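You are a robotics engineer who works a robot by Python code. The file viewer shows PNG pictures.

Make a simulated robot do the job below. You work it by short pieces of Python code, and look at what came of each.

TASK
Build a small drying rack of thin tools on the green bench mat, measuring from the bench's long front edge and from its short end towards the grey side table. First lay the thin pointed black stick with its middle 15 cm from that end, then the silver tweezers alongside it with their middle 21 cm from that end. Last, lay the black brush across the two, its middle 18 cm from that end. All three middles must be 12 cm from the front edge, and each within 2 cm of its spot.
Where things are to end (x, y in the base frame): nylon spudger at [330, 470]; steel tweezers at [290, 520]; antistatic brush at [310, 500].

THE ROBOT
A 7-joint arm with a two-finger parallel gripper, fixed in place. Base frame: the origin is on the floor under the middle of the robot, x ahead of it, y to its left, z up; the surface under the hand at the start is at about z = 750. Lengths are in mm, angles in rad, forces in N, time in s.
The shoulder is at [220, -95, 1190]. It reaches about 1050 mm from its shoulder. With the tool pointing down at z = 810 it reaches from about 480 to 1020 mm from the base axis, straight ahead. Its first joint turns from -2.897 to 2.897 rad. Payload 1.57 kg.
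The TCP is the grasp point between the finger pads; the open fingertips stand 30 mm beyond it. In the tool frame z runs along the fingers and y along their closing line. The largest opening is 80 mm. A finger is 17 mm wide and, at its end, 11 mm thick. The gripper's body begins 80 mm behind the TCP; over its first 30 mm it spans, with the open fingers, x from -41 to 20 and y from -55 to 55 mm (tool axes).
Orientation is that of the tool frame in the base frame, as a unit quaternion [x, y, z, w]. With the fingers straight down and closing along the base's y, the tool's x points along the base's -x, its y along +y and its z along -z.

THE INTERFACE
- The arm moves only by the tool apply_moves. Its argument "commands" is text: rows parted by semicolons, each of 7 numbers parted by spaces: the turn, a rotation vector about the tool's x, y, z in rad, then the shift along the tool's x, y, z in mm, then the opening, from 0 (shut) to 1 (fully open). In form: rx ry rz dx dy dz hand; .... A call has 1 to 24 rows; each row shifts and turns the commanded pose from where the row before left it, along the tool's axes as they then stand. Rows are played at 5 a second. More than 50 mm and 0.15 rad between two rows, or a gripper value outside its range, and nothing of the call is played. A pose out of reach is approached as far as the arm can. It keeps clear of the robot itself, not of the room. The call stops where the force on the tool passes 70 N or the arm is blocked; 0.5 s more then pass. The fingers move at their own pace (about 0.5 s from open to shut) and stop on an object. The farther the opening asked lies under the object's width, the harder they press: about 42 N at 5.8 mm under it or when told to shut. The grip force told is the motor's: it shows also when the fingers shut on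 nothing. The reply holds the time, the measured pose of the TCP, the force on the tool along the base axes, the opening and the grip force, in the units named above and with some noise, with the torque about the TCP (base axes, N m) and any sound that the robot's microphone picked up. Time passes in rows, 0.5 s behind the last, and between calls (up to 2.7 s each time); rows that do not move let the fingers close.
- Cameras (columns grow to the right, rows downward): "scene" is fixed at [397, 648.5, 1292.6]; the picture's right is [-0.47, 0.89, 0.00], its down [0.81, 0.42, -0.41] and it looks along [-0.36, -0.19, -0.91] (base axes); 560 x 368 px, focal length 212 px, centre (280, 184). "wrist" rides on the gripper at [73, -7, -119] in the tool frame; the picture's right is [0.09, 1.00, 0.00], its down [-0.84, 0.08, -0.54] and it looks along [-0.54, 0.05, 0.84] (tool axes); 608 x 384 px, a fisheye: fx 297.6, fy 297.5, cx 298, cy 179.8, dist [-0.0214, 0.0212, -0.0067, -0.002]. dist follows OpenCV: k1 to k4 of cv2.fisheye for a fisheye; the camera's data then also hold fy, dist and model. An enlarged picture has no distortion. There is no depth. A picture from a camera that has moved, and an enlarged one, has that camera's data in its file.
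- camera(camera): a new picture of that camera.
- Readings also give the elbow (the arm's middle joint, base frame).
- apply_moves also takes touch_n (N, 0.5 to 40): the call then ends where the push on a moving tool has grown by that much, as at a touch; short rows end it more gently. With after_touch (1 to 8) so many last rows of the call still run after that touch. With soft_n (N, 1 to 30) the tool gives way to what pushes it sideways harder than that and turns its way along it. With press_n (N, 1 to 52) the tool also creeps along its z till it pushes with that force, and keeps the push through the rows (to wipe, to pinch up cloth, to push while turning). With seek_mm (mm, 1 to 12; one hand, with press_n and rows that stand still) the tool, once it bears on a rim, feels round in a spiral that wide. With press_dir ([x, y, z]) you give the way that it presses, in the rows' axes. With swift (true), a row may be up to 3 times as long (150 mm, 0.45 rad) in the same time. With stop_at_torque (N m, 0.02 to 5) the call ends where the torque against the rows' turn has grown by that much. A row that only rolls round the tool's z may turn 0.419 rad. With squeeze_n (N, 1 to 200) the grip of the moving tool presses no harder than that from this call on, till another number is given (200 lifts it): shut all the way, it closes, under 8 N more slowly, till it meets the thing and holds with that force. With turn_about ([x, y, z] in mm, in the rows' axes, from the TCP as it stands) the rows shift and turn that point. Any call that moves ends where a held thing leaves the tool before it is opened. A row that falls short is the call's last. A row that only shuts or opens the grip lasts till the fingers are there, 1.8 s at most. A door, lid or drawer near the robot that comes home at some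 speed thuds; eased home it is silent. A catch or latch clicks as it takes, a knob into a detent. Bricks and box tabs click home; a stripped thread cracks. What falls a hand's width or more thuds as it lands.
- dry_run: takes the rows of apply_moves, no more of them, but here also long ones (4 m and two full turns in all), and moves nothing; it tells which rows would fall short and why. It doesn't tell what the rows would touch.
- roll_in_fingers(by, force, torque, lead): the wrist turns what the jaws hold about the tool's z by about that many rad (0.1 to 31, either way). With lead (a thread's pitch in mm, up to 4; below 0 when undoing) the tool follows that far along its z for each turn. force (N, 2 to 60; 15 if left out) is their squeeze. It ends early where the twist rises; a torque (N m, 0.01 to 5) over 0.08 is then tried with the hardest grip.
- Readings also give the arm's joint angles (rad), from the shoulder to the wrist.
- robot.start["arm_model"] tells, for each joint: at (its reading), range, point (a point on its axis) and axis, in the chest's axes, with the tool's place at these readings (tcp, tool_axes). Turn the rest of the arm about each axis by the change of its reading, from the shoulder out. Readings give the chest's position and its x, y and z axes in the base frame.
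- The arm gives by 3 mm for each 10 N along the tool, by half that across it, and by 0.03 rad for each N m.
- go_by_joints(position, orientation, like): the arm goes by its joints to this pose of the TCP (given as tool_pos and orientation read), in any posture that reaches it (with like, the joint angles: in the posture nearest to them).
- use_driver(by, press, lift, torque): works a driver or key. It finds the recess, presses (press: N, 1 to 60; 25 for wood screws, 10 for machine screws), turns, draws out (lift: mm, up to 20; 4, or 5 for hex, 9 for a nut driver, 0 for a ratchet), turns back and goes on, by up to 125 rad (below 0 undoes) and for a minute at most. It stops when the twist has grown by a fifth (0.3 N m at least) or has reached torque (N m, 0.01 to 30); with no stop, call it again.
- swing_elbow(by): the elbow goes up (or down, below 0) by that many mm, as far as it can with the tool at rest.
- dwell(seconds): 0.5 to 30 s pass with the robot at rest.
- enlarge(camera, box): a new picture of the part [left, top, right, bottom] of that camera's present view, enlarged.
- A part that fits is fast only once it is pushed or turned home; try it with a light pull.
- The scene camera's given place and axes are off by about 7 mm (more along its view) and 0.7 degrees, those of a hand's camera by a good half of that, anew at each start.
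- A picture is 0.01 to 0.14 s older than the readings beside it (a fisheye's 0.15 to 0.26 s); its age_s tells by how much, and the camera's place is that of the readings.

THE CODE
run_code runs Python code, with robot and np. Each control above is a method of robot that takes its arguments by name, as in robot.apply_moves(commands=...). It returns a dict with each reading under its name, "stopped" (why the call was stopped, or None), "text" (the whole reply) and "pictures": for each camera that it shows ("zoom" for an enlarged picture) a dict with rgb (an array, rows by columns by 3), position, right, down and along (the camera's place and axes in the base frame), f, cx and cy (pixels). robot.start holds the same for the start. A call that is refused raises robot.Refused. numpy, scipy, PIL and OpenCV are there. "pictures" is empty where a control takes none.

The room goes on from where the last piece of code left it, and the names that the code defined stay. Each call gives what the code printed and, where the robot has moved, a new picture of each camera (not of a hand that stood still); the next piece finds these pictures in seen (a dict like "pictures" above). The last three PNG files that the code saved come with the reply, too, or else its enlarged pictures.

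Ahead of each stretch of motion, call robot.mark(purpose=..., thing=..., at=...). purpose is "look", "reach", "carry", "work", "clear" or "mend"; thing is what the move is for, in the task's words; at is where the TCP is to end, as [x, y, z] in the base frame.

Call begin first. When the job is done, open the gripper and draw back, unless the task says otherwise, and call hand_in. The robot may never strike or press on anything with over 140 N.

Request:
begin()

```text
The code runs in /workdir/runs/start0.
t: 0.0
tool_pos: [204.3, 576.4, 991.0]
orientation: [0.0, 1.0, -0.001, 0.0]
force: [-0.4, 0.6, 0.0]
torque: [-0.01, 0.0, -0.01]
grip_width: 80.1
gripper_force: 0.1
joint angles: [-1.632, 0.86, -0.058, 1.436, -0.204, 0.988, 1.29]
elbow: [198.4, 261.8, 1440.6]
chest position: [221.8, 1.9, 1190.6]
chest axes: [[1.0, 0.0004, -0.0006], [-0.0004, 1.0, -0.001], [0.0006, 0.001, 1.0]]
at 0 s; pictures: scene, wrist
```

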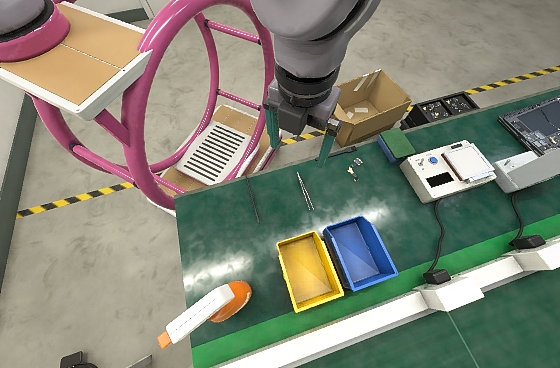

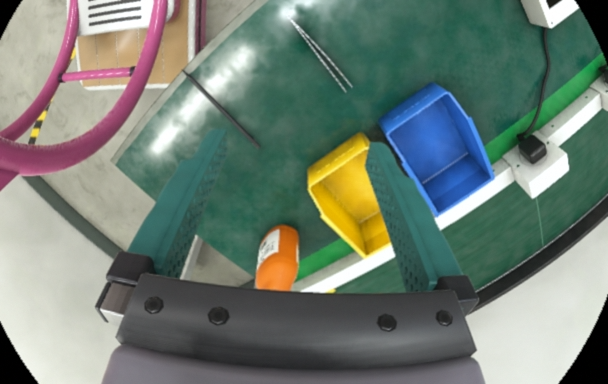

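```python
from PIL import Image
print(robot.start.keys())
for k,v in robot.start.items():
    if k not in('pictures','text'): print(k,v)
for c,p in robot.start['pictures'].items():
    print(c,{k:v for k,v in p.items() if k!='rgb'})
z1=robot.enlarge(camera='scene',box=[160,130,400,290])
print(z1.keys()); print(z1['text'])
for c,p in z1['pictures'].items():
    print(c,{k:v for k,v in p.items() if k!='rgb'},p['rgb'].shape)
```

```text
dict_keys(['stopped', 'text', 't', 'tool_pos', 'orientation', 'force', 'torque', 'grip_width', 'gripper_force', 'joint angles', 'elbow', 'chest position', 'chest axes', 'pictures', 'arm_model'])
stopped None
t 0.0
tool_pos [204.3, 576.4, 991.0]
orientation [0.0, 1.0, -0.001, 0.0]
force [-0.4, 0.6, 0.0]
torque [-0.01, 0.0, -0.01]
grip_width 80.1
gripper_force 0.1
joint angles [-1.632, 0.86, -0.058, 1.436, -0.204, 0.988, 1.29]
elbow [198.4, 261.8, 1440.6]
chest position [221.8, 1.9, 1190.6]
chest axes [[1.0, 0.0004, -0.0006], [-0.0004, 1.0, -0.001], [0.0006, 0.001, 1.0]]
arm_model {'at': [-1.63101, 0.85992, -0.05829, 1.43728, -0.20403, 0.98768, 1.2905], 'range': [[-2.86234, 2.86234], [-1.46608, 2.05949], [-2.56563, 2.56563], [0.03491, 2.56563], [-2.86234, 2.86234], [-2.86234, 2.86234], [-3.00197, 3.00197]], 'point': [[-0.6, -96.0, -149.5], [-0.7, -96.1, 0.5], [-6.7, 2.4, 85.7], [-19.9, 258.9, 253.7], [-20.3, 378.1, 202.4], [-16.8, 574.5, 28.8], [-16.8, 574.5, -41.2]], 'axis': [[0.0006, 0.001, -1.0], [-0.9982, -0.0602, -0.0006], [-0.046, 0.7558, 0.6531], [-0.9988, -0.0221, -0.0447], [0.013, 0.7492, -0.6622], [-0.832, 0.2398, -0.5003], [0.0005, 0.001, -1.0]], 'slides': [False, False, False, False, False, False, False], 'tcp': [-16.7, 574.7, -196.2], 'tool_axes': [[-1.0, -0.0002, -0.0005], [-0.0002, 1.0, 0.001], [0.0005, 0.001, -1.0]]}
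scene {'position': array([ 397. ,  648.5, 1292.6]), 'right': array([-0.4654,  0.8851,  0.    ]), 'down': array([ 0.8077,  0.4247, -0.409 ]), 'along': array([-0.362 , -0.1904, -0.9125]), 'f': 212.0, 'cx': 280.0, 'cy': 184.0, 'age_s': 0.083}
wrist {'position': array([ 131.6,  569. , 1110. ]), 'right': array([-0.0928,  0.9957, -0.0011]), 'down': array([0.8381, 0.0788, 0.5399]), 'along': array([ 0.5376,  0.0492, -0.8418]), 'f': 297.6, 'cx': 298.0, 'cy': 179.8, 'fy': 297.5, 'dist': array([-0.0214,  0.0212, -0.0067, -0.002 ]), 'model': 'fisheye', 'age_s': 0.198}
dict_keys(['stopped', 'text', '2.30 times; it has an f, cx and cy of its own', 'pictures'])
2.30 times; it has an f, cx and cy of its own
zoom {'position': array([ 397. ,  648.5, 1292.6]), 'right': array([-0.4654,  0.8851,  0.    ]), 'down': array([ 0.8077,  0.4247, -0.409 ]), 'along': array([-0.362 , -0.1904, -0.9125]), 'f': 487.7, 'cx': 280.0, 'cy': 124.2, 'age_s': 0.083} (368, 560, 3)
at 0 s; pictures: 002_zoom.png
```

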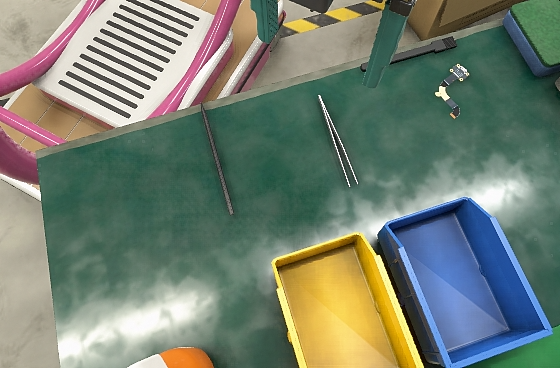

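```python
import cv2
from scipy.spatial.transform import Rotation as R
def proj(p,P):
    P=np.asarray(P,float); d=P-p['position']
    x=d@p['right'];y=d@p['down'];z=d@p['along']
    if p.get('model')=='fisheye':
        r=np.hypot(x,y);th=np.arctan2(r,z);k=p['dist']
        td=th*(1+k[0]*th**2+k[1]*th**4+k[2]*th**6+k[3]*th**8)
        s=td/np.maximum(r,1e-9)
        return np.stack([p['cx']+p['f']*x*s,p['cy']+p['fy']*y*s],-1)
    return np.stack([p['cx']+p['f']*x/z,p['cy']+p['f']*y/z],-1)
def ray(p,u,v):
    if p.get('model')=='fisheye':
        a=(u-p['cx'])/p['f'];b=(v-p['cy'])/p['fy'];td=np.hypot(a,b);k=p['dist'];th=td
        for i in range(20): th=td/(1+k[0]*th**2+k[1]*th**4+k[2]*th**6+k[3]*th**8)
        d=np.array([a/td*np.sin(th),b/td*np.sin(th),np.cos(th)])
    else: d=np.array([(u-p['cx'])/p['f'],(v-p['cy'])/p['f'],1.])
    D=d[0]*p['right']+d[1]*p['down']+d[2]*p['along']
    return D/np.linalg.norm(D)
def hit(p,u,v,z=750):
    D=ray(p,u,v);t=(z-p['position'][2])/D[2];return p['position']+t*D
def top(p,x0,x1,y0,y1,z=750,s=2,grid=50):
    # picture: right=+x, up=+y
    xs=np.arange(x0,x1,1/s);ys=np.arange(y1,y0,-1/s)
    X,Y=np.meshgrid(xs,ys);P=np.stack([X,Y,np.full_like(X,z)],-1)
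    uv=proj(p,P).astype(np.float32)
    im=cv2.remap(np.ascontiguousarray(p['rgb']),uv[...,0],uv[...,1],cv2.INTER_CUBIC)
    if grid:
        ov=im.copy()
        for x in range(int(np.ceil(x0/grid)*grid),int(x1),grid):
            cv2.line(ov,(int((x-x0)*s),0),(int((x-x0)*s),im.shape[0]),(255,255,0),1)
        for y in range(int(np.ceil(y0/grid)*grid),int(y1),grid):
            cv2.line(ov,(0,int((y1-y)*s)),(im.shape[1],int((y1-y)*s)),(255,255,0),1)
        im=cv2.addWeighted(ov,.25,im,.75,0)
        for x in range(int(np.ceil(x0/grid)*grid),int(x1),grid):
            cv2.putText(im,str(x),(int((x-x0)*s)+2,12),0,.4,(255,255,0),1)
        for y in range(int(np.ceil(y0/grid)*grid),int(y1),grid):
            cv2.putText(im,str(y),(2,int((y1-y)*s)-2),0,.4,(255,255,0),1)
    return im
def save(im,n): Image.fromarray(im).save(n)
S0=robot.start['pictures']['scene'];W0=robot.start['pictures']['wrist'];Z1=z1['pictures']['zoom']
save(top(Z1,0,600,250,850,s=1.5),'a.png');save(top(W0,0,600,250,850,s=1.5),'b.png')
```

```text
at 0 s; pictures: a.png, b.png
```

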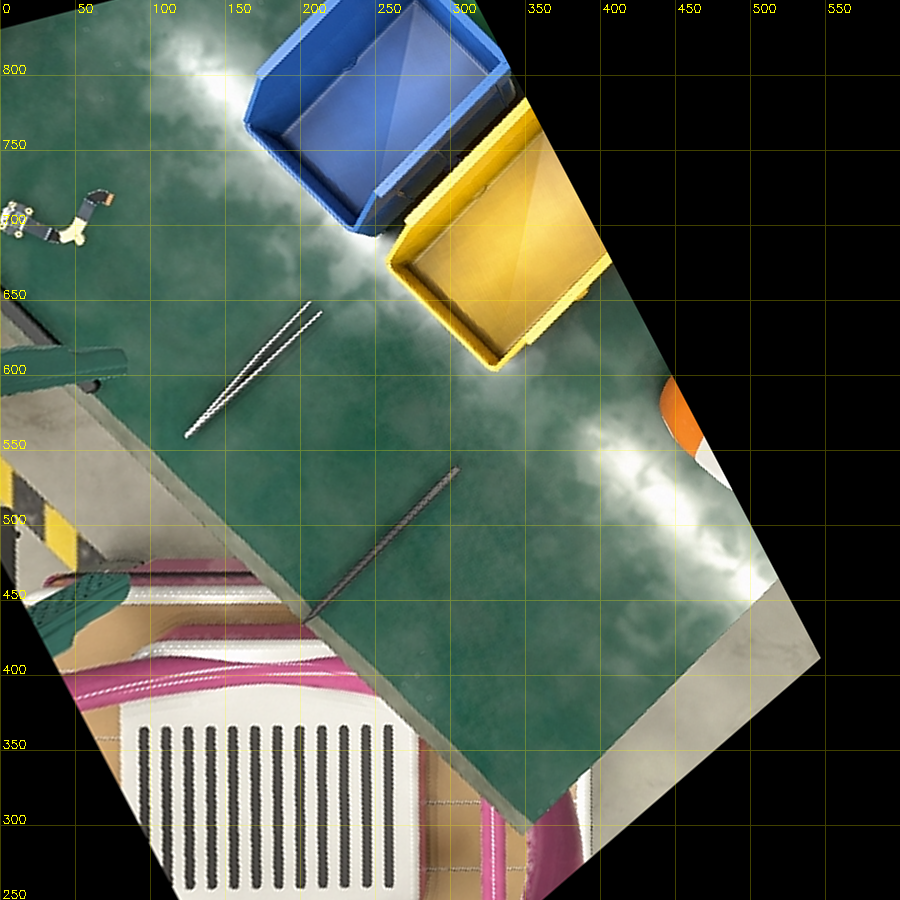

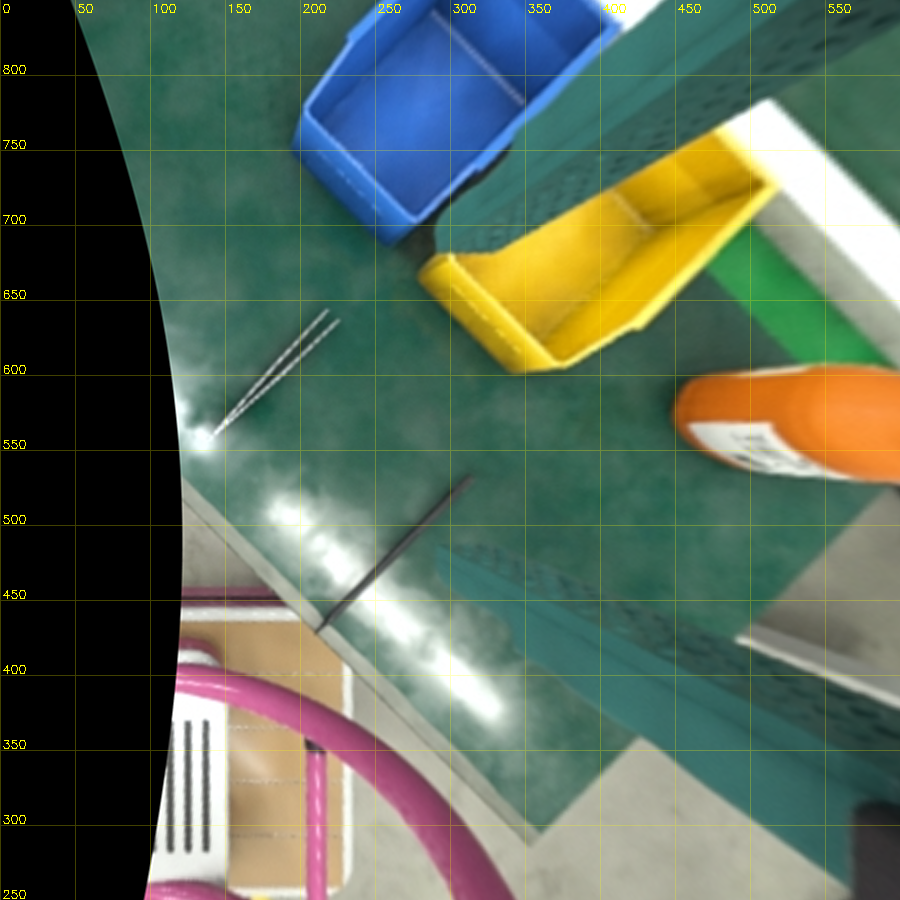

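```python
def zoom(cam,box):
    r=robot.enlarge(camera=cam,box=box);return r['pictures']['zoom']
Za=zoom('scene',[210,165,303,226]);Zb=zoom('scene',[260,160,353,221]);Zc=zoom('scene',[295,125,388,186])
```

```text
at 0 s; pictures: 003_zoom.png, 004_zoom.png, 005_zoom.png
```

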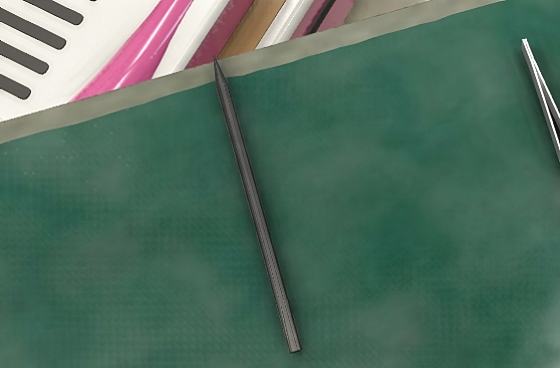

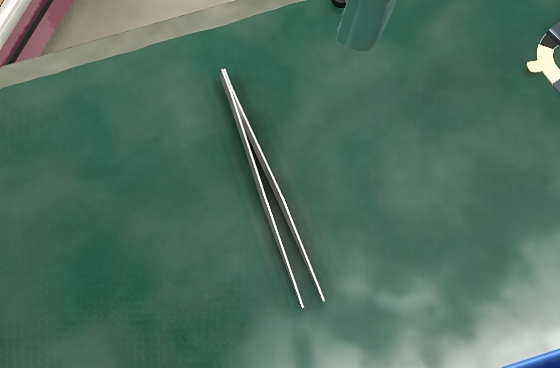

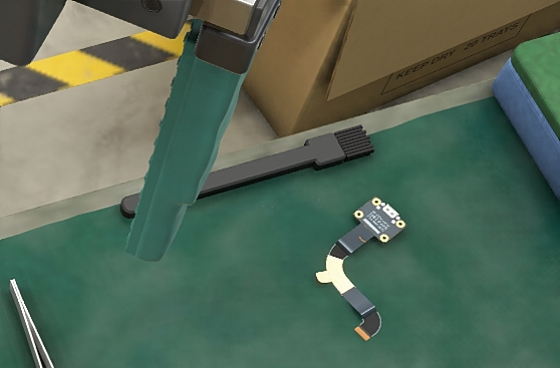

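```python
Wa=zoom('wrist',[150,55,300,160]);Wb=zoom('wrist',[250,5,400,105]);Wc=zoom('wrist',[70,110,220,210])
for p in (Wa,Wb,Wc): print({k:v for k,v in p.items() if k!='rgb'},p['rgb'].shape)
```

```text
{'position': array([ 131.6,  569. , 1110. ]), 'right': array([-0.0928,  0.9957, -0.0011]), 'down': array([0.8381, 0.0788, 0.5399]), 'along': array([ 0.5376,  0.0492, -0.8418]), 'f': 1024.0, 'cx': 600.5, 'cy': 591.1, 'age_s': 0.198} (608, 608, 3)
{'position': array([ 131.6,  569. , 1110. ]), 'right': array([-0.0928,  0.9957, -0.0011]), 'down': array([0.8381, 0.0788, 0.5399]), 'along': array([ 0.5376,  0.0492, -0.8418]), 'f': 1018.6, 'cx': 189.1, 'cy': 794.0, 'age_s': 0.198} (608, 608, 3)
{'position': array([ 131.6,  569. , 1110. ]), 'right': array([-0.0928,  0.9957, -0.0011]), 'down': array([0.8381, 0.0788, 0.5399]), 'along': array([ 0.5376,  0.0492, -0.8418]), 'f': 833.3, 'cx': 832.0, 'cy': 377.2, 'age_s': 0.198} (608, 608, 3)
at 0 s; pictures: 006_zoom.png, 007_zoom.png, 008_zoom.png
```

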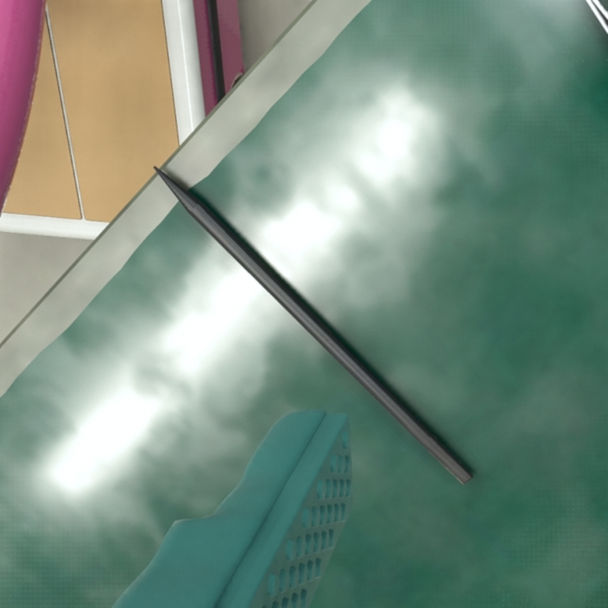

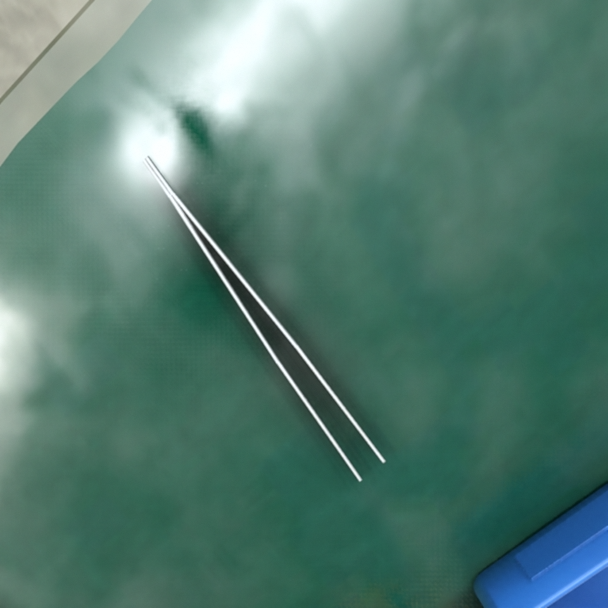

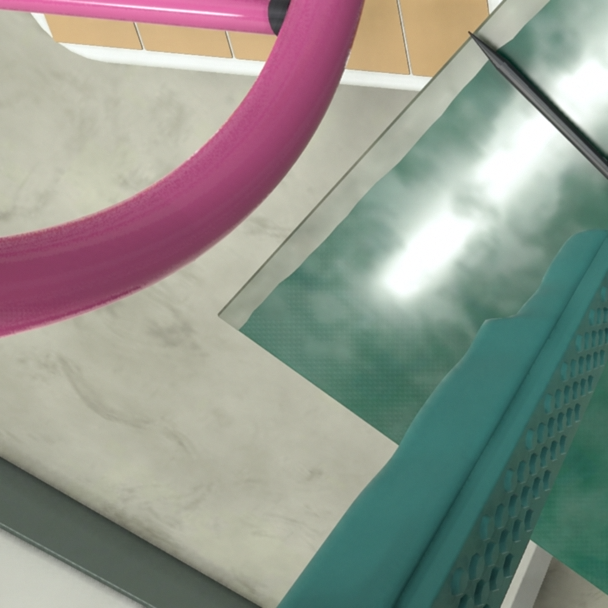

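```python
def tri(obs):
    A=np.zeros((3,3));b=np.zeros(3)
    for p,u,v in obs:
        D=ray(p,u,v);M=np.eye(3)-np.outer(D,D);A+=M;b+=M@p['position']
    X=np.linalg.solve(A,b)
    res=[np.linalg.norm(np.cross(X-p['position'],ray(p,u,v))) for p,u,v in obs]
    return X.round(1),np.round(res,1)
pts={'sp tip':[(Za,215.5,58),(Wa,155,167)],'sp end':[(Za,295,351),(Wa,468,480)],
'tw tail':[(Zb,223,69),(Wb,147,157)],'tw t1':[(Zb,302.5,307),(Wb,360,480)],'tw t2':[(Zb,323.5,300),(Wb,384,462)],
'corner':[(Z1,36,152),(Wc,218,315)]}
for k,o in pts.items():
    print(k,tri(o),[hit(p,u,v,752).round(1) for p,u,v in o])
print(hit(Zc,122,209,755),hit(Zc,372,139,755))
```

```text
sp tip (array([206.1, 437.4, 765. ]), array([3.1, 3.1])) [array([201.8, 435.7, 752. ]), array([209.2, 428.9, 752. ])]
sp end (array([308. , 538.1, 762.2]), array([3.2, 3.2])) [array([305.9, 539.3, 752. ]), array([314. , 533.9, 752. ])]
tw tail (array([135.7, 560.5, 772.5]), array([3.4, 3.4])) [array([124.7, 560.5, 752. ]), array([136.9, 556.5, 752. ])]
tw t1 (array([220.4, 638.8, 765.4]), array([4.4, 4.4])) [array([214.4, 642.8, 752. ]), array([225.2, 637.2, 752. ])]
tw t2 (array([213.7, 645.5, 766. ]), array([4.3, 4.3])) [array([207.1, 649.6, 752. ]), array([218.3, 644.3, 752. ])]
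corner (array([348.8, 296.2, 756.9]), array([3.1, 3.1])) [array([349. , 296.7, 752. ]), array([352.3, 288.6, 752. ])]
[ 66.48031121 591.36608526 755.        ] [-28.65901147 685.51272853 755.        ]
at 0 s; pictures: none, as the robot has not moved
```

```python
def planey(p,y,x0=-300,x1=700,z0=300,z1=1300,s=.5):
    xs=np.arange(x0,x1,1/s);zs=np.arange(z1,z0,-1/s)
    X,Zz=np.meshgrid(xs,zs);P=np.stack([X,np.full_like(X,y),Zz],-1)
    uv=proj(p,P).astype(np.float32)
    im=cv2.remap(np.ascontiguousarray(p['rgb']),uv[...,0],uv[...,1],cv2.INTER_LINEAR)
    im[((P-p['position'])@p['along'])<0]=0
    return im
rows=[]
for y in (250,300,350):
    rows.append(np.vstack([planey(S0,y),planey(W0,y)]))
save(np.hstack(rows),'a.png')
save(cv2.resize(S0['rgb'],None,fx=2.5,fy=2.5,interpolation=cv2.INTER_CUBIC),'b.png')
```

```text
at 0 s; pictures: a.png, b.png
```

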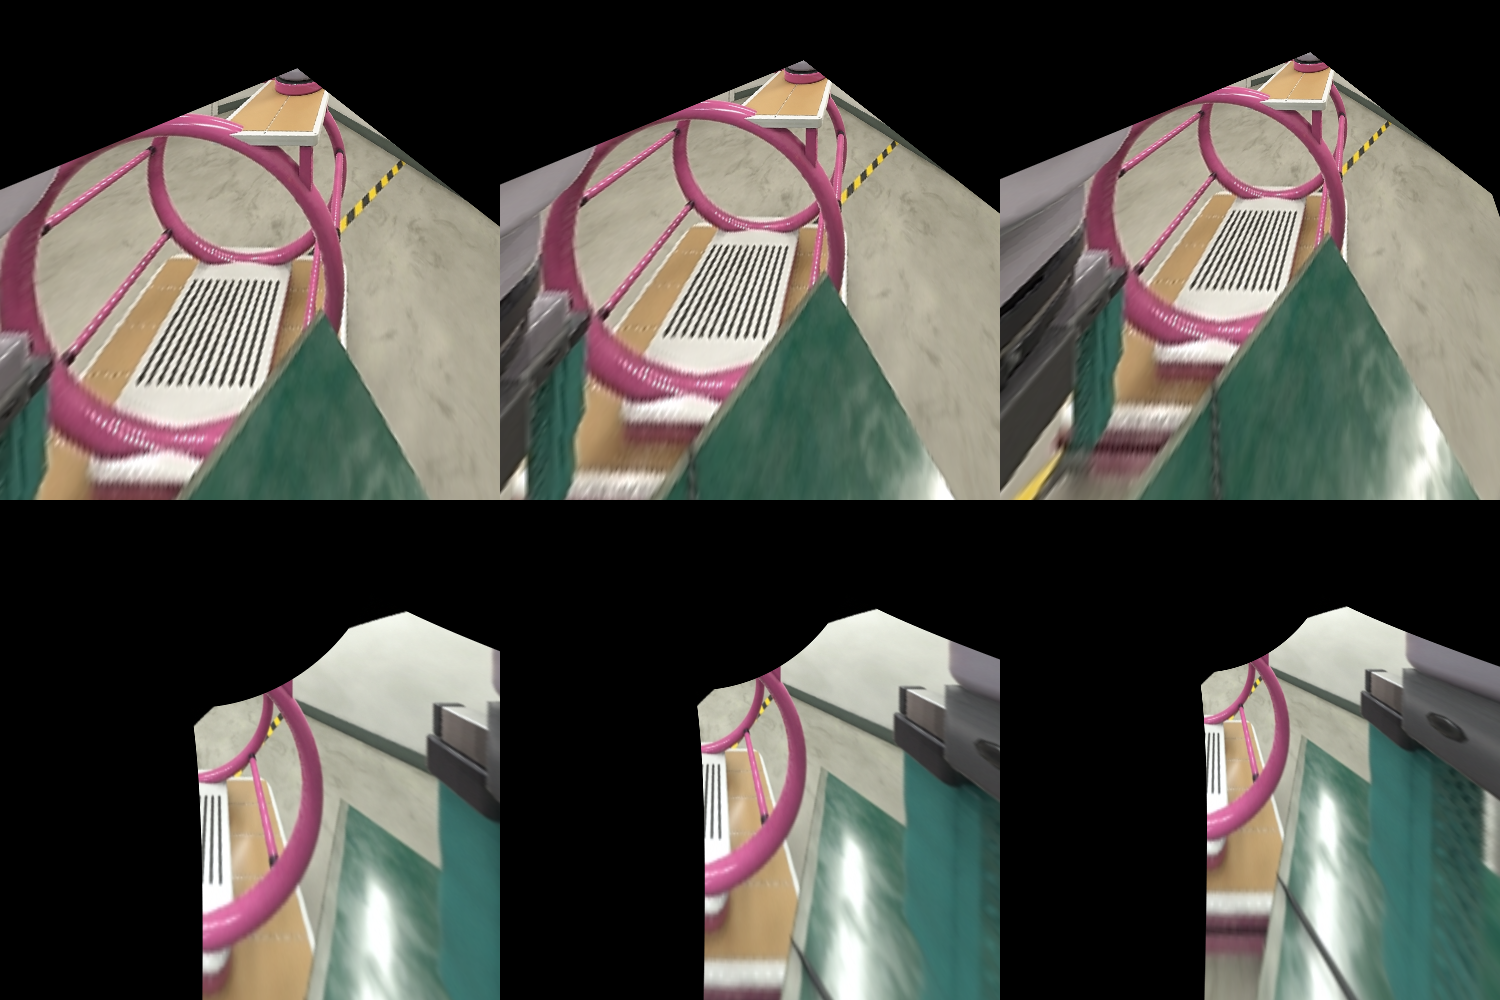

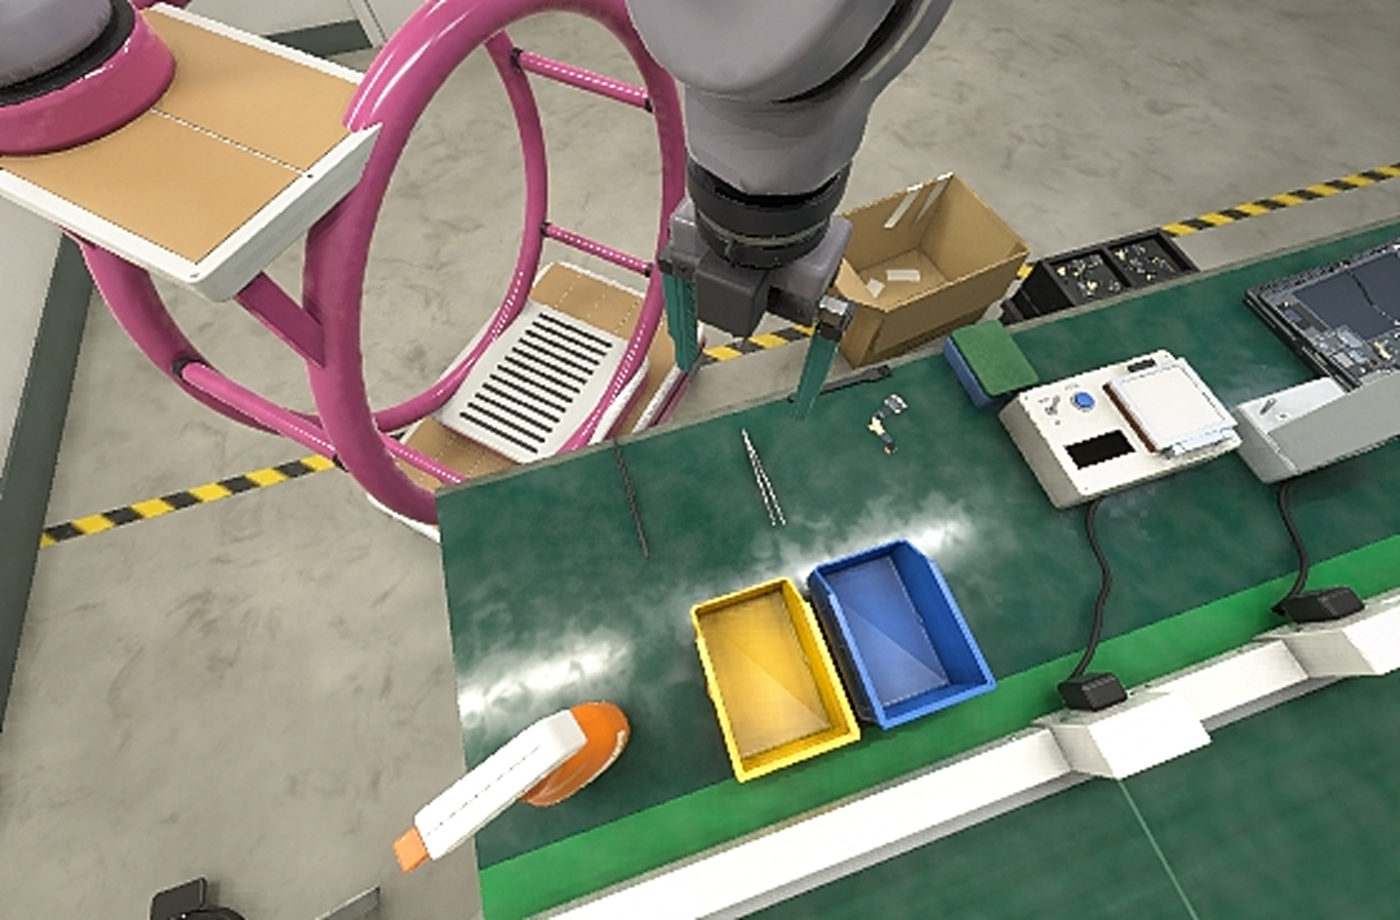

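```python
R0=R.from_quat([0,1,0,0])
def ori(yaw_deg): return R.from_euler('z',yaw_deg,degrees=True)*R0
state={'p':np.array(robot.start['tool_pos'],float),'R':R.from_quat(robot.start['orientation']),'h':1.0}
def upd(r):
    state['p']=np.array(r['tool_pos'],float);state['R']=R.from_quat(r['orientation'])
def rows_from(poses):
    p,Rr=state['p'],state['R'];out=[]
    for q,Q,h in poses:
        rv=(Rr.inv()*Q).as_rotvec();d=Rr.inv().apply(np.array(q)-p)
        out.append(' '.join(f'{x:.4f}' for x in rv)+' '+' '.join(f'{x:.2f}' for x in d)+f' {h:.3f}')
        p,Rr=np.array(q,float),Q
    return '; '.join(out)
def path(ctrl,yaw,h=None,n=None,vmax=40,wmax=.13,turn=(0,1),hspan=(0,1)):
    # Bezier through control points from the present pose, eased
    C=np.array([state['p']]+[np.array(c,float) for c in ctrl])
    t=np.linspace(0,1,400);B=np.repeat(C[None],400,0)
    while B.shape[1]>1: B=B[:,:-1]*(1-t)[:,None,None]+B[:,1:]*t[:,None,None]
    B=B[:,0];s=np.r_[0,np.cumsum(np.linalg.norm(np.diff(B,axis=0),axis=1))];L=s[-1]
    Ra=state['R'];rv=(Ra.inv()*ori(yaw)).as_rotvec();h0=state['h'];h=h0 if h is None else h
    ease=lambda x:.35*x+.65*(3*x*x-2*x**3)
    for N in ([n] if n else range(2,25)):
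        f=ease(np.arange(N+1)/N)
        P=np.stack([np.interp(f*L,s,B[:,i]) for i in range(3)],1)
        g=np.clip((f-turn[0])/(turn[1]-turn[0]),0,1)
        if np.max(np.diff(f))*L<=vmax and np.max(np.diff(g))*np.linalg.norm(rv)<=wmax: break
    k=np.clip((f-hspan[0])/(hspan[1]-hspan[0]),0,1)
    return [(P[i],Ra*R.from_rotvec(rv*g[i]),h0+(h-h0)*k[i]) for i in range(1,N+1)]
def show(r):
    print({k:r.get(k) for k in('stopped','t','tool_pos','orientation','force','torque','grip_width','gripper_force','joint angles')})
    x=R.from_quat(r['orientation']).as_matrix();print('yaw',round(np.degrees(np.arctan2(-x[1,0],-x[0,0])),2),'z axis',x[:,2].round(4))
def run(poses,**kw):
    r=robot.apply_moves(commands=rows_from(poses),**kw);upd(r);state['h']=poses[-1][2];show(r)
    if r['stopped'] or 'sound' in r['text'] or 'heard' in r['text']: print(r['text'])
    return r
ps=path([[250,495,930],[260,482,850]],45,h=.4)
print(len(ps));print(robot.dry_run(commands=rows_from(ps)))
for z in (750,757):
    e=[hit(Wc,218,315,z),hit(Wc,422,90,z),hit(Wa,0,345,z),hit(Wa,316,0,z),hit(Wb,0,102,z),hit(Wb,94,0,z)]
    print(np.round(e,1));d=e[-1]-e[0];print(np.degrees(np.arctan2(d[1],d[0])))
```

```text
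8
{'stopped': None, 'text': 'every row is in reach', 'every row is in reach': '', 'pictures': {}}
[[353.6 287.  750. ]
 [234.8 405.1 750. ]
 [276.4 363.7 750. ]
 [156.4 483.8 750. ]
 [127.3 512.6 750. ]
 [101.1 539.  750. ]]
135.0562631931155
[[349.3 292.5 757. ]
 [232.8 408.2 757. ]
 [273.6 367.7 757. ]
 [156.  485.5 757. ]
 [127.4 513.7 757. ]
 [101.7 539.6 757. ]]
135.0562631931155
at 0 s; pictures: scene, wrist
```

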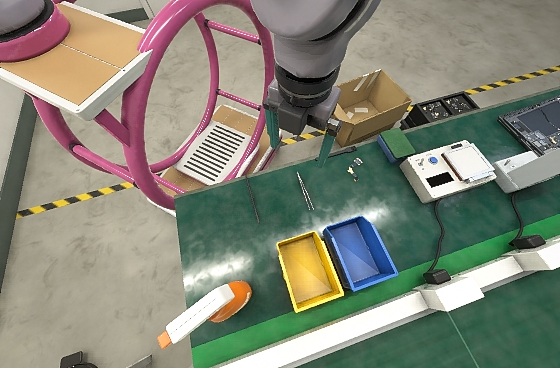

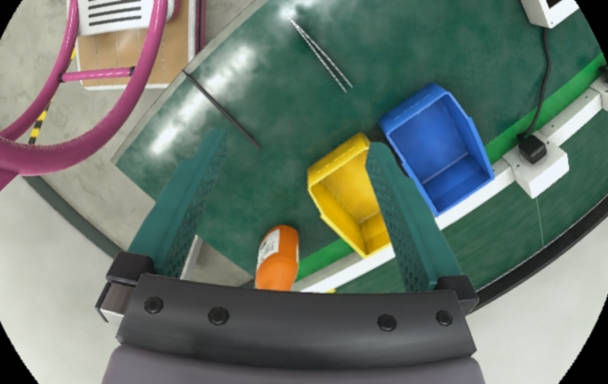

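```python
robot.mark(purpose='reach',thing='thin pointed black stick (nylon spudger)',at=[261,482,782])
ps=path([[256,490,930],[261,482,840]],45,h=.4)
r=run(ps)
W1=r['pictures']['wrist']
Wd=zoom('wrist',[180,20,420,260])
```

```text
{'stopped': None, 't': 2.8, 'tool_pos': [259.8, 480.4, 844.3], 'orientation': [-0.383, 0.924, -0.001, 0.001], 'force': [-0.5, -0.8, 0.0], 'torque': [-0.01, 0.01, 0.0], 'grip_width': 32.1, 'gripper_force': 0.0, 'joint angles': [-1.424, 0.969, 0.106, 1.752, -0.344, 0.499, 0.768]}
yaw 45.03 z axis [ 0.0026 -0.0011 -1.    ]
Traceback (most recent call last):
  File "code8", line 5, in <module>
    W1=r['pictures']['wrist']
       ~~~~~~~~~~~~~^^^^^^^^^
KeyError: 'wrist'
at 3 s; pictures: scene, wrist
```

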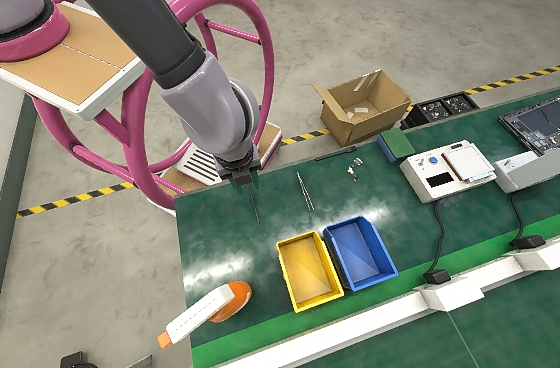

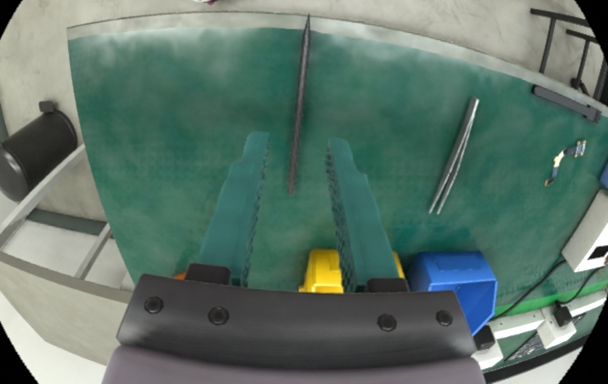

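```python
W1=seen['wrist'];print({k:v for k,v in W1.items() if k!='rgb'})
c=robot.camera(camera='wrist');print(c['text'])
Wd=zoom('wrist',[200,5,400,205]);We=zoom('wrist',[400,80,520,225]);Wf=zoom('wrist',[40,0,160,120])
for p in (Wd,We,Wf): print(p['position'],p['f'],p['cx'],p['cy'])
```

```text
{'position': array([212.7, 422.8, 962. ]), 'right': array([-0.7707,  0.6372, -0.0022]), 'down': array([0.5341, 0.648 , 0.5429]), 'along': array([ 0.3474,  0.4173, -0.8398]), 'f': 297.6, 'cx': 298.0, 'cy': 179.8, 'fy': 297.5, 'dist': array([-0.0214,  0.0212, -0.0067, -0.002 ]), 'model': 'fisheye', 'age_s': 0.19}
taken
[212.7 422.8 962. ] 755.6 297.2 536.6
[212.7 422.8 962. ] 957.7 -339.7 423.8
[212.7 422.8 962. ] 620.3 924.3 694.6
at 3 s; pictures: 014_zoom.png, 015_zoom.png, 016_zoom.png
```

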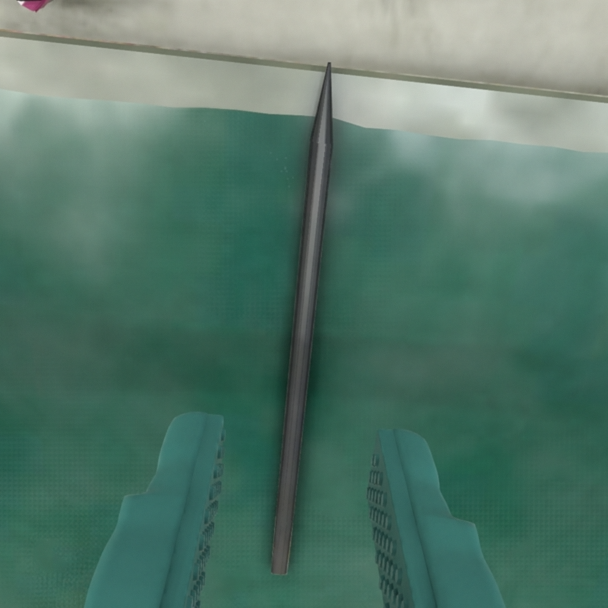

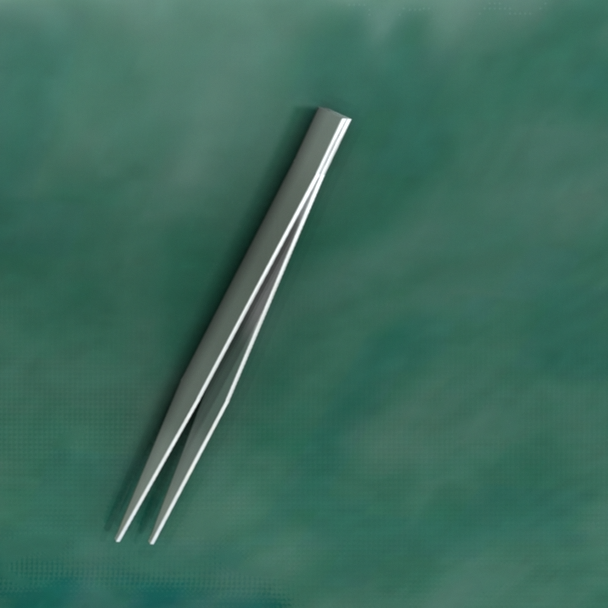

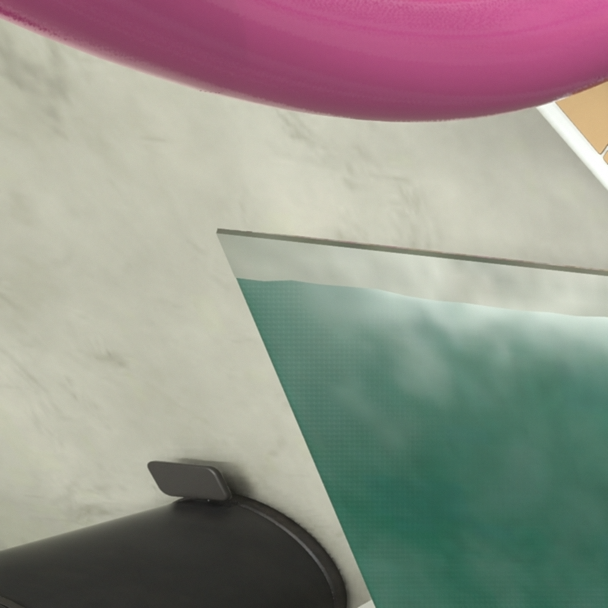

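```python
pts['sp tip'].append((Wd,329.5,62));pts['sp end'].append((Wd,279.5,573))
pts['tw tail'].append((We,347,119));pts['tw t1'].append((We,118,541));pts['tw t2'].append((We,152,543));pts['corner'].append((Wf,217,232))
for k,o in pts.items():
    print(k,tri(o[1:]),[hit(p,u,v,753).round(1) for p,u,v in o])
# fingertip corners predicted
P=state['p'].copy();P[2]=843;Rr=state['R']
im=Wd['rgb'].copy()
for y in (-27,-16,16,27):
  for x in (-8.5,8.5):
    q=proj(Wd,P+Rr.apply([x,y,30]));print(x,y,q.round(1));cv2.circle(im,tuple(int(round(a)) for a in q),2,(255,0,0),-1)
save(cv2.resize(im[330:608,100:500],None,fx=2.5,fy=2.5,interpolation=cv2.INTER_CUBIC),'a.png')
```

```text
sp tip (array([209. , 429.4, 753.2]), array([0., 0.])) [array([202.2, 436. , 753. ]), array([209. , 429.3, 753. ]), array([209. , 429.4, 753. ])]
sp end (array([313.2, 534.1, 753.3]), array([0.1, 0.1])) [array([306.1, 539.5, 753. ]), array([313.5, 534. , 753. ]), array([313.2, 534.2, 753. ])]
tw tail (array([137. , 556.9, 758.2]), array([0.3, 0.3])) [array([125.2, 560.7, 753. ]), array([136.8, 556.5, 753. ]), array([135.4, 560.5, 753. ])]
tw t1 (array([224.5, 636.5, 755.3]), array([0.1, 0.1])) [array([214.7, 642.8, 753. ]), array([224.9, 637. , 753. ]), array([224.7, 639. , 753. ])]
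tw t2 (array([217.6, 643.6, 755. ]), array([0., 0.])) [array([207.5, 649.6, 753. ]), array([218.1, 644.1, 753. ]), array([217.6, 645.8, 753. ])]
corner (array([350.9, 290.5, 754.5]), array([0.1, 0.1])) [array([349.1, 297.3, 753. ]), array([351.7, 289.4, 753. ]), array([352. , 289.5, 753. ])]
-8.5 -27 [176.2 476.6]
8.5 -27 [176.8 405.8]
-8.5 -16 [225.4 480.6]
8.5 -16 [228.9 410.3]
-8.5 16 [366.9 492.3]
8.5 16 [378.4 423.4]
-8.5 27 [415.  496.3]
8.5 27 [429.1 427.8]
at 3 s; pictures: a.png
```

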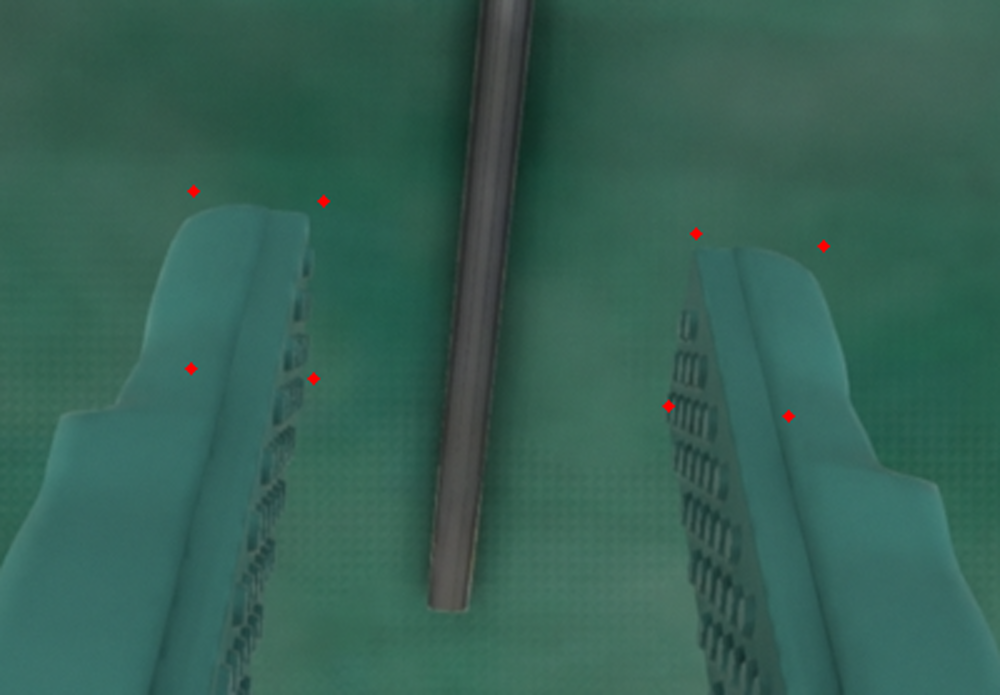

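```python
r=run(path([[261.1,481.8,792]],45,h=.3,vmax=25))
ps=path([[261.1,481.8,778]],45,h=.3,vmax=3)
cmd=rows_from(ps)+'; 0 0 0 0 0 -1.2 0.3'
r=robot.apply_moves(commands=cmd,touch_n=3,after_touch=1);upd(r);show(r);print(r['text'])
```

```text
{'stopped': None, 't': 3.9, 'tool_pos': [259.8, 481.0, 790.0], 'orientation': [-0.384, 0.923, 0.003, 0.0], 'force': [-0.2, -0.3, -0.2], 'torque': [-0.02, -0.02, 0.04], 'grip_width': 23.9, 'gripper_force': 0.1, 'joint angles': [-1.429, 1.077, 0.094, 1.703, -0.33, 0.426, 0.787]}
yaw 45.18 z axis [-0.0023  0.0055 -1.    ]
{'stopped': "stopped in row 7: the force on the tool changed by as much as was asked; the commanded pose now lies on the row's line, as far along as the tool got", 't': 5.8, 'tool_pos': [262.6, 484.0, 780.4], 'orientation': [-0.379, 0.925, -0.002, -0.001], 'force': [-0.1, -0.7, 0.2], 'torque': [0.0, 0.03, 0.01], 'grip_width': 23.9, 'gripper_force': 0.0, 'joint angles': [-1.433, 1.101, 0.089, 1.679, -0.328, 0.433, 0.789]}
yaw 44.56 z axis [-3.0e-04 -4.5e-03 -1.0e+00]
t: 5.8
tool_pos: [262.6, 484.0, 780.4]
orientation: [-0.379, 0.925, -0.002, -0.001]
force: [-0.1, -0.7, 0.2]
torque: [0.0, 0.03, 0.01]
grip_width: 23.9
gripper_force: 0.0
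joint angles: [-1.433, 1.101, 0.089, 1.679, -0.328, 0.433, 0.789]
elbow: [272.0, 305.0, 1348.9]
joints allow a turn about the tool's z of: [3.491, -4.363]
chest position: [221.9, 1.8, 1190.6]
chest axes: [[1.0, 0.0, -0.0007], [0.0, 1.0, -0.0009], [0.0007, 0.0009, 1.0]]
stopped in row 7: the force on the tool changed by as much as was asked; the commanded pose now lies on the row's line, as far along as the tool got
at 6 s; pictures: scene, wrist
```

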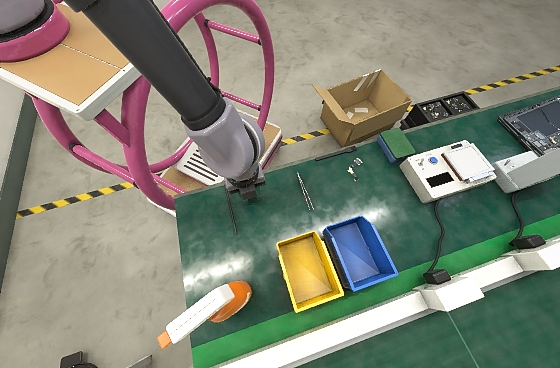

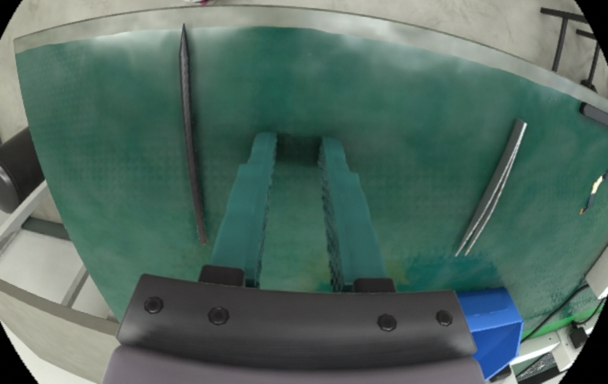

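```python
W2=seen['wrist'];S2=seen['scene']
Wg=zoom('wrist',[90,10,330,260])
Zd=zoom('scene',[185,175,290,245])
c=robot.camera(camera='wrist');W2b=c['pictures']['wrist']
print(hit(W2,184,24,753),hit(W2,203,242,753))
save(np.hstack([top(W2,180,420,340,580,z=753,s=2.5),top(W2b,180,420,340,580,z=753,s=2.5)]),'a.png')
save(Wg['rgb'],'b.png');save(Zd['rgb'],'c.png')
```

```text
[258.85393032 392.86302604 753.        ] [360.31077622 495.00122723 753.        ]
at 6 s; pictures: a.png, b.png, c.png
```

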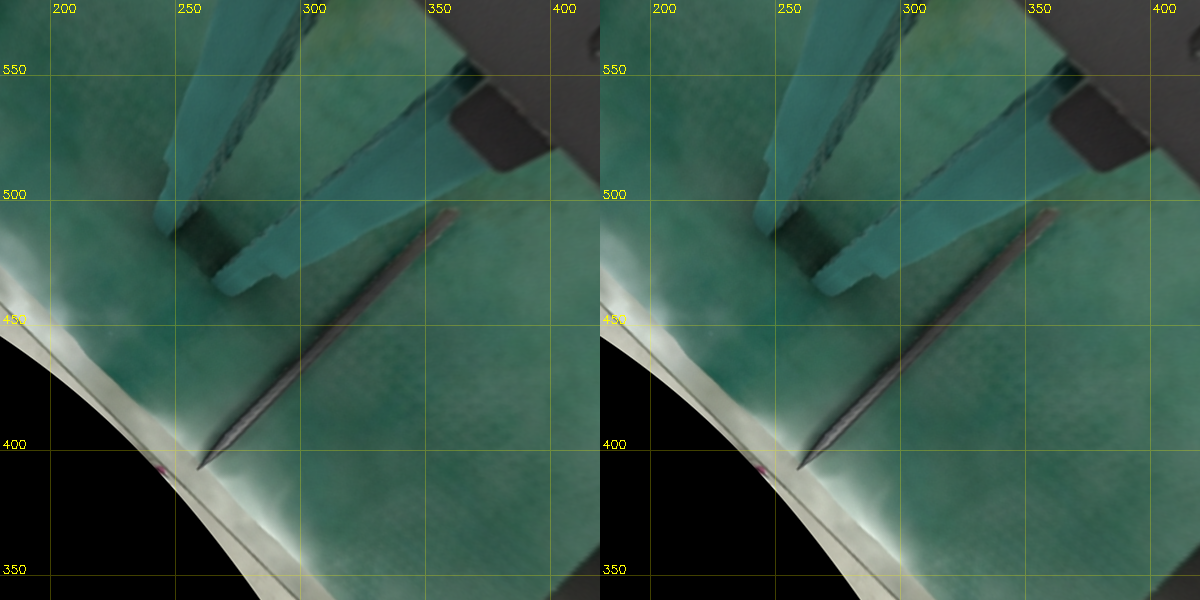

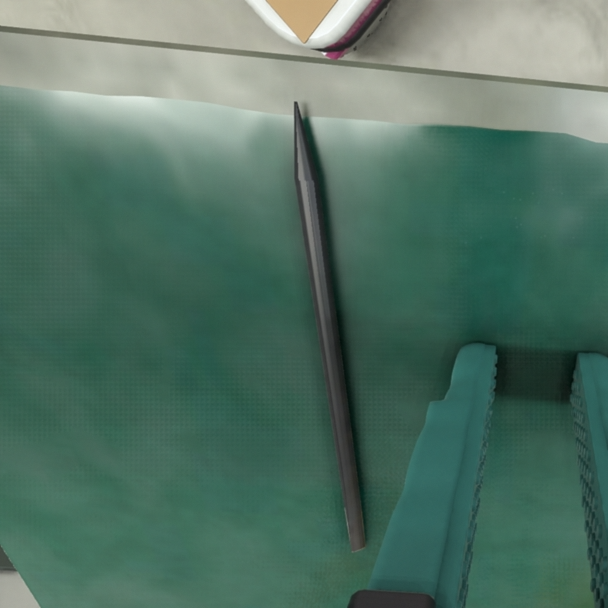

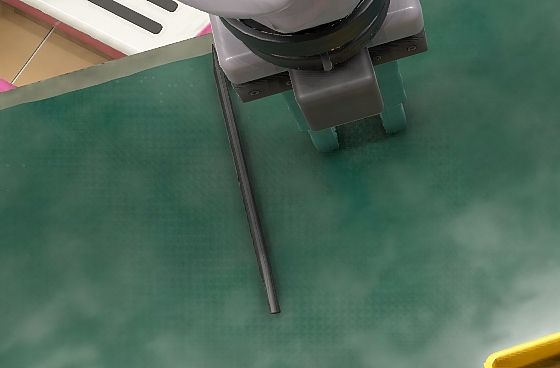

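```python
a=hit(Wg,296,101,753);b=hit(Wg,359,549,753);m=(a+b)/2;d=b-a
print(a,b,m,np.linalg.norm(d),np.degrees(np.arctan2(d[1],d[0])))
state['h']=.3
robot.mark(purpose='mend',thing='thin pointed black stick (nylon spudger)',at=[float(m[0]),float(m[1]),781])
p=state['p']
r=run(path([[p[0],p[1],822],[m[0],m[1],830],[m[0],m[1],796]],45,h=.35,vmax=25))
Wh=zoom('wrist',[190,10,410,270])
```

```text
[258.47801655 392.59316408 753.        ] [360.95544792 496.74164323 753.        ] [309.71673224 444.66740366 753.        ] 146.11136044059697 45.463358623688556
{'stopped': None, 't': 7.3, 'tool_pos': [309.4, 445.1, 794.2], 'orientation': [-0.383, 0.924, 0.002, 0.001], 'force': [0.2, -0.6, -1.0], 'torque': [0.04, 0.02, -0.02], 'grip_width': 27.9, 'gripper_force': 0.1, 'joint angles': [-1.342, 1.037, 0.084, 1.813, -0.333, 0.342, 0.747]}
yaw 45.03 z axis [ 3.0e-04  4.5e-03 -1.0e+00]
at 7 s; pictures: scene, wrist, 024_zoom.png
```

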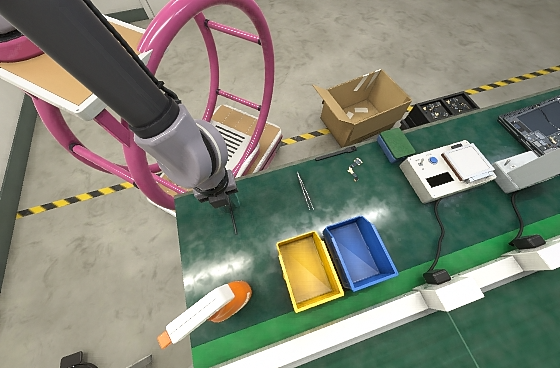

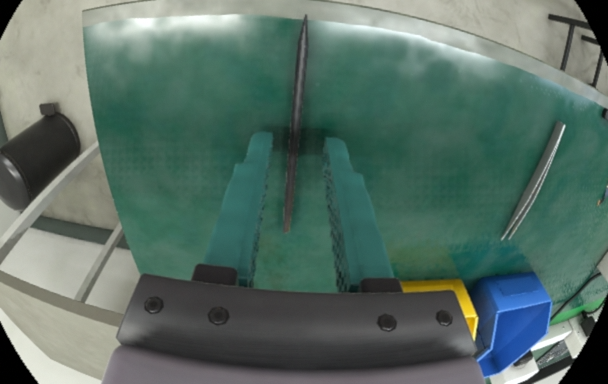

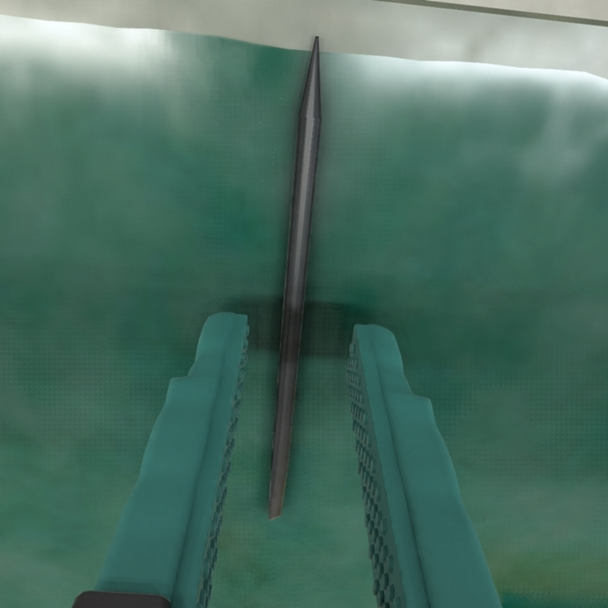

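```python
Rs=R.from_quat(robot.start['orientation'])
camoff=Rs.inv().apply(W0['position']-np.array(robot.start['tool_pos']))
Mc=Rs.inv().as_matrix()@np.stack([W0['right'],W0['down'],W0['along']],1)
def tcp_from(p):
    Q=R.from_matrix(np.stack([p['right'],p['down'],p['along']],1)@np.linalg.inv(Mc))
    return p['position']-Q.apply(camoff),Q
q,Q=tcp_from(seen['wrist']);print(q,Q.as_matrix()[:,2],state['p'])
a=hit(Wh,317,36,753);b=hit(Wh,275,517,753);m=(a+b)/2;d=b-a
print(a,b,m,np.linalg.norm(d),np.degrees(np.arctan2(d[1],d[0])))
state['p'],state['R']=q,Q
robot.mark(purpose='reach',thing='thin pointed black stick (nylon spudger)',at=[float(m[0]),float(m[1]),781])
def down_touch(x,y,z,yaw,h,back=1.0,tn=3,**kw):
    ps=path([[x,y,z]],yaw,h=h,vmax=4)
    cmd=rows_from(ps)+f'; 0 0 0 0 0 {-back} {h}'
    r=robot.apply_moves(commands=cmd,touch_n=tn,after_touch=1,**kw);upd(r);state['h']=h;show(r);return r
r=down_touch(m[0],m[1],778,45,.25)
Wi=robot.camera(camera='wrist')['pictures']['wrist']
# close only if the stick still lies between the pads
u=proj(Wi,[[m[0]+t*.707,m[1]+t*.707,753] for t in (-50,-40,-30,-20)]).round().astype(int)
vals=[Wi['rgb'][v,uu].astype(int) for uu,v in u];print(vals)
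if all(abs(c[1]-c[0])<22 for c in vals):
    r=robot.apply_moves(commands='0 0 0 0 0 0 0; 0 0 0 0 0 0 0',squeeze_n=20);upd(r);state['h']=0;show(r)
    Wj=zoom('wrist',[190,10,410,270])
```

```text
[308.45386632 445.00248117 794.35538904] [ 0.0018701   0.00618926 -0.9999791 ] [309.4 445.1 794.2]
[260.40531248 392.53388518 753.        ] [363.95302783 497.82004057 753.        ] [312.17917016 445.17696288 753.        ] 147.67296255627858 45.47694838032592
{'stopped': "stopped in row 7: the force on the tool changed by as much as was asked; the commanded pose now lies on the row's line, as far along as the tool got", 't': 9.2, 'tool_pos': [313.3, 444.6, 780.4], 'orientation': [-0.384, 0.923, -0.002, -0.002], 'force': [0.2, -0.4, 0.0], 'torque': [0.0, 0.03, 0.01], 'grip_width': 25.0, 'gripper_force': 0.0, 'joint angles': [-1.339, 1.068, 0.08, 1.791, -0.335, 0.344, 0.74]}
yaw 45.18 z axis [-0.0022 -0.0052 -1.    ]
[array([63, 65, 66]), array([60, 67, 66]), array([53, 60, 59]), array([56, 62, 60])]
{'stopped': None, 't': 11.2, 'tool_pos': [314.5, 445.9, 781.2], 'orientation': [-0.384, 0.923, -0.001, -0.002], 'force': [1.7, 0.7, 2.8], 'torque': [-0.04, 0.04, 0.04], 'grip_width': 4.7, 'gripper_force': 22.3, 'joint angles': [-1.332, 1.068, 0.086, 1.791, -0.335, 0.342, 0.735]}
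yaw 45.18 z axis [-0.0029 -0.0034 -1.    ]
at 11 s; pictures: scene, wrist, 029_zoom.png
```

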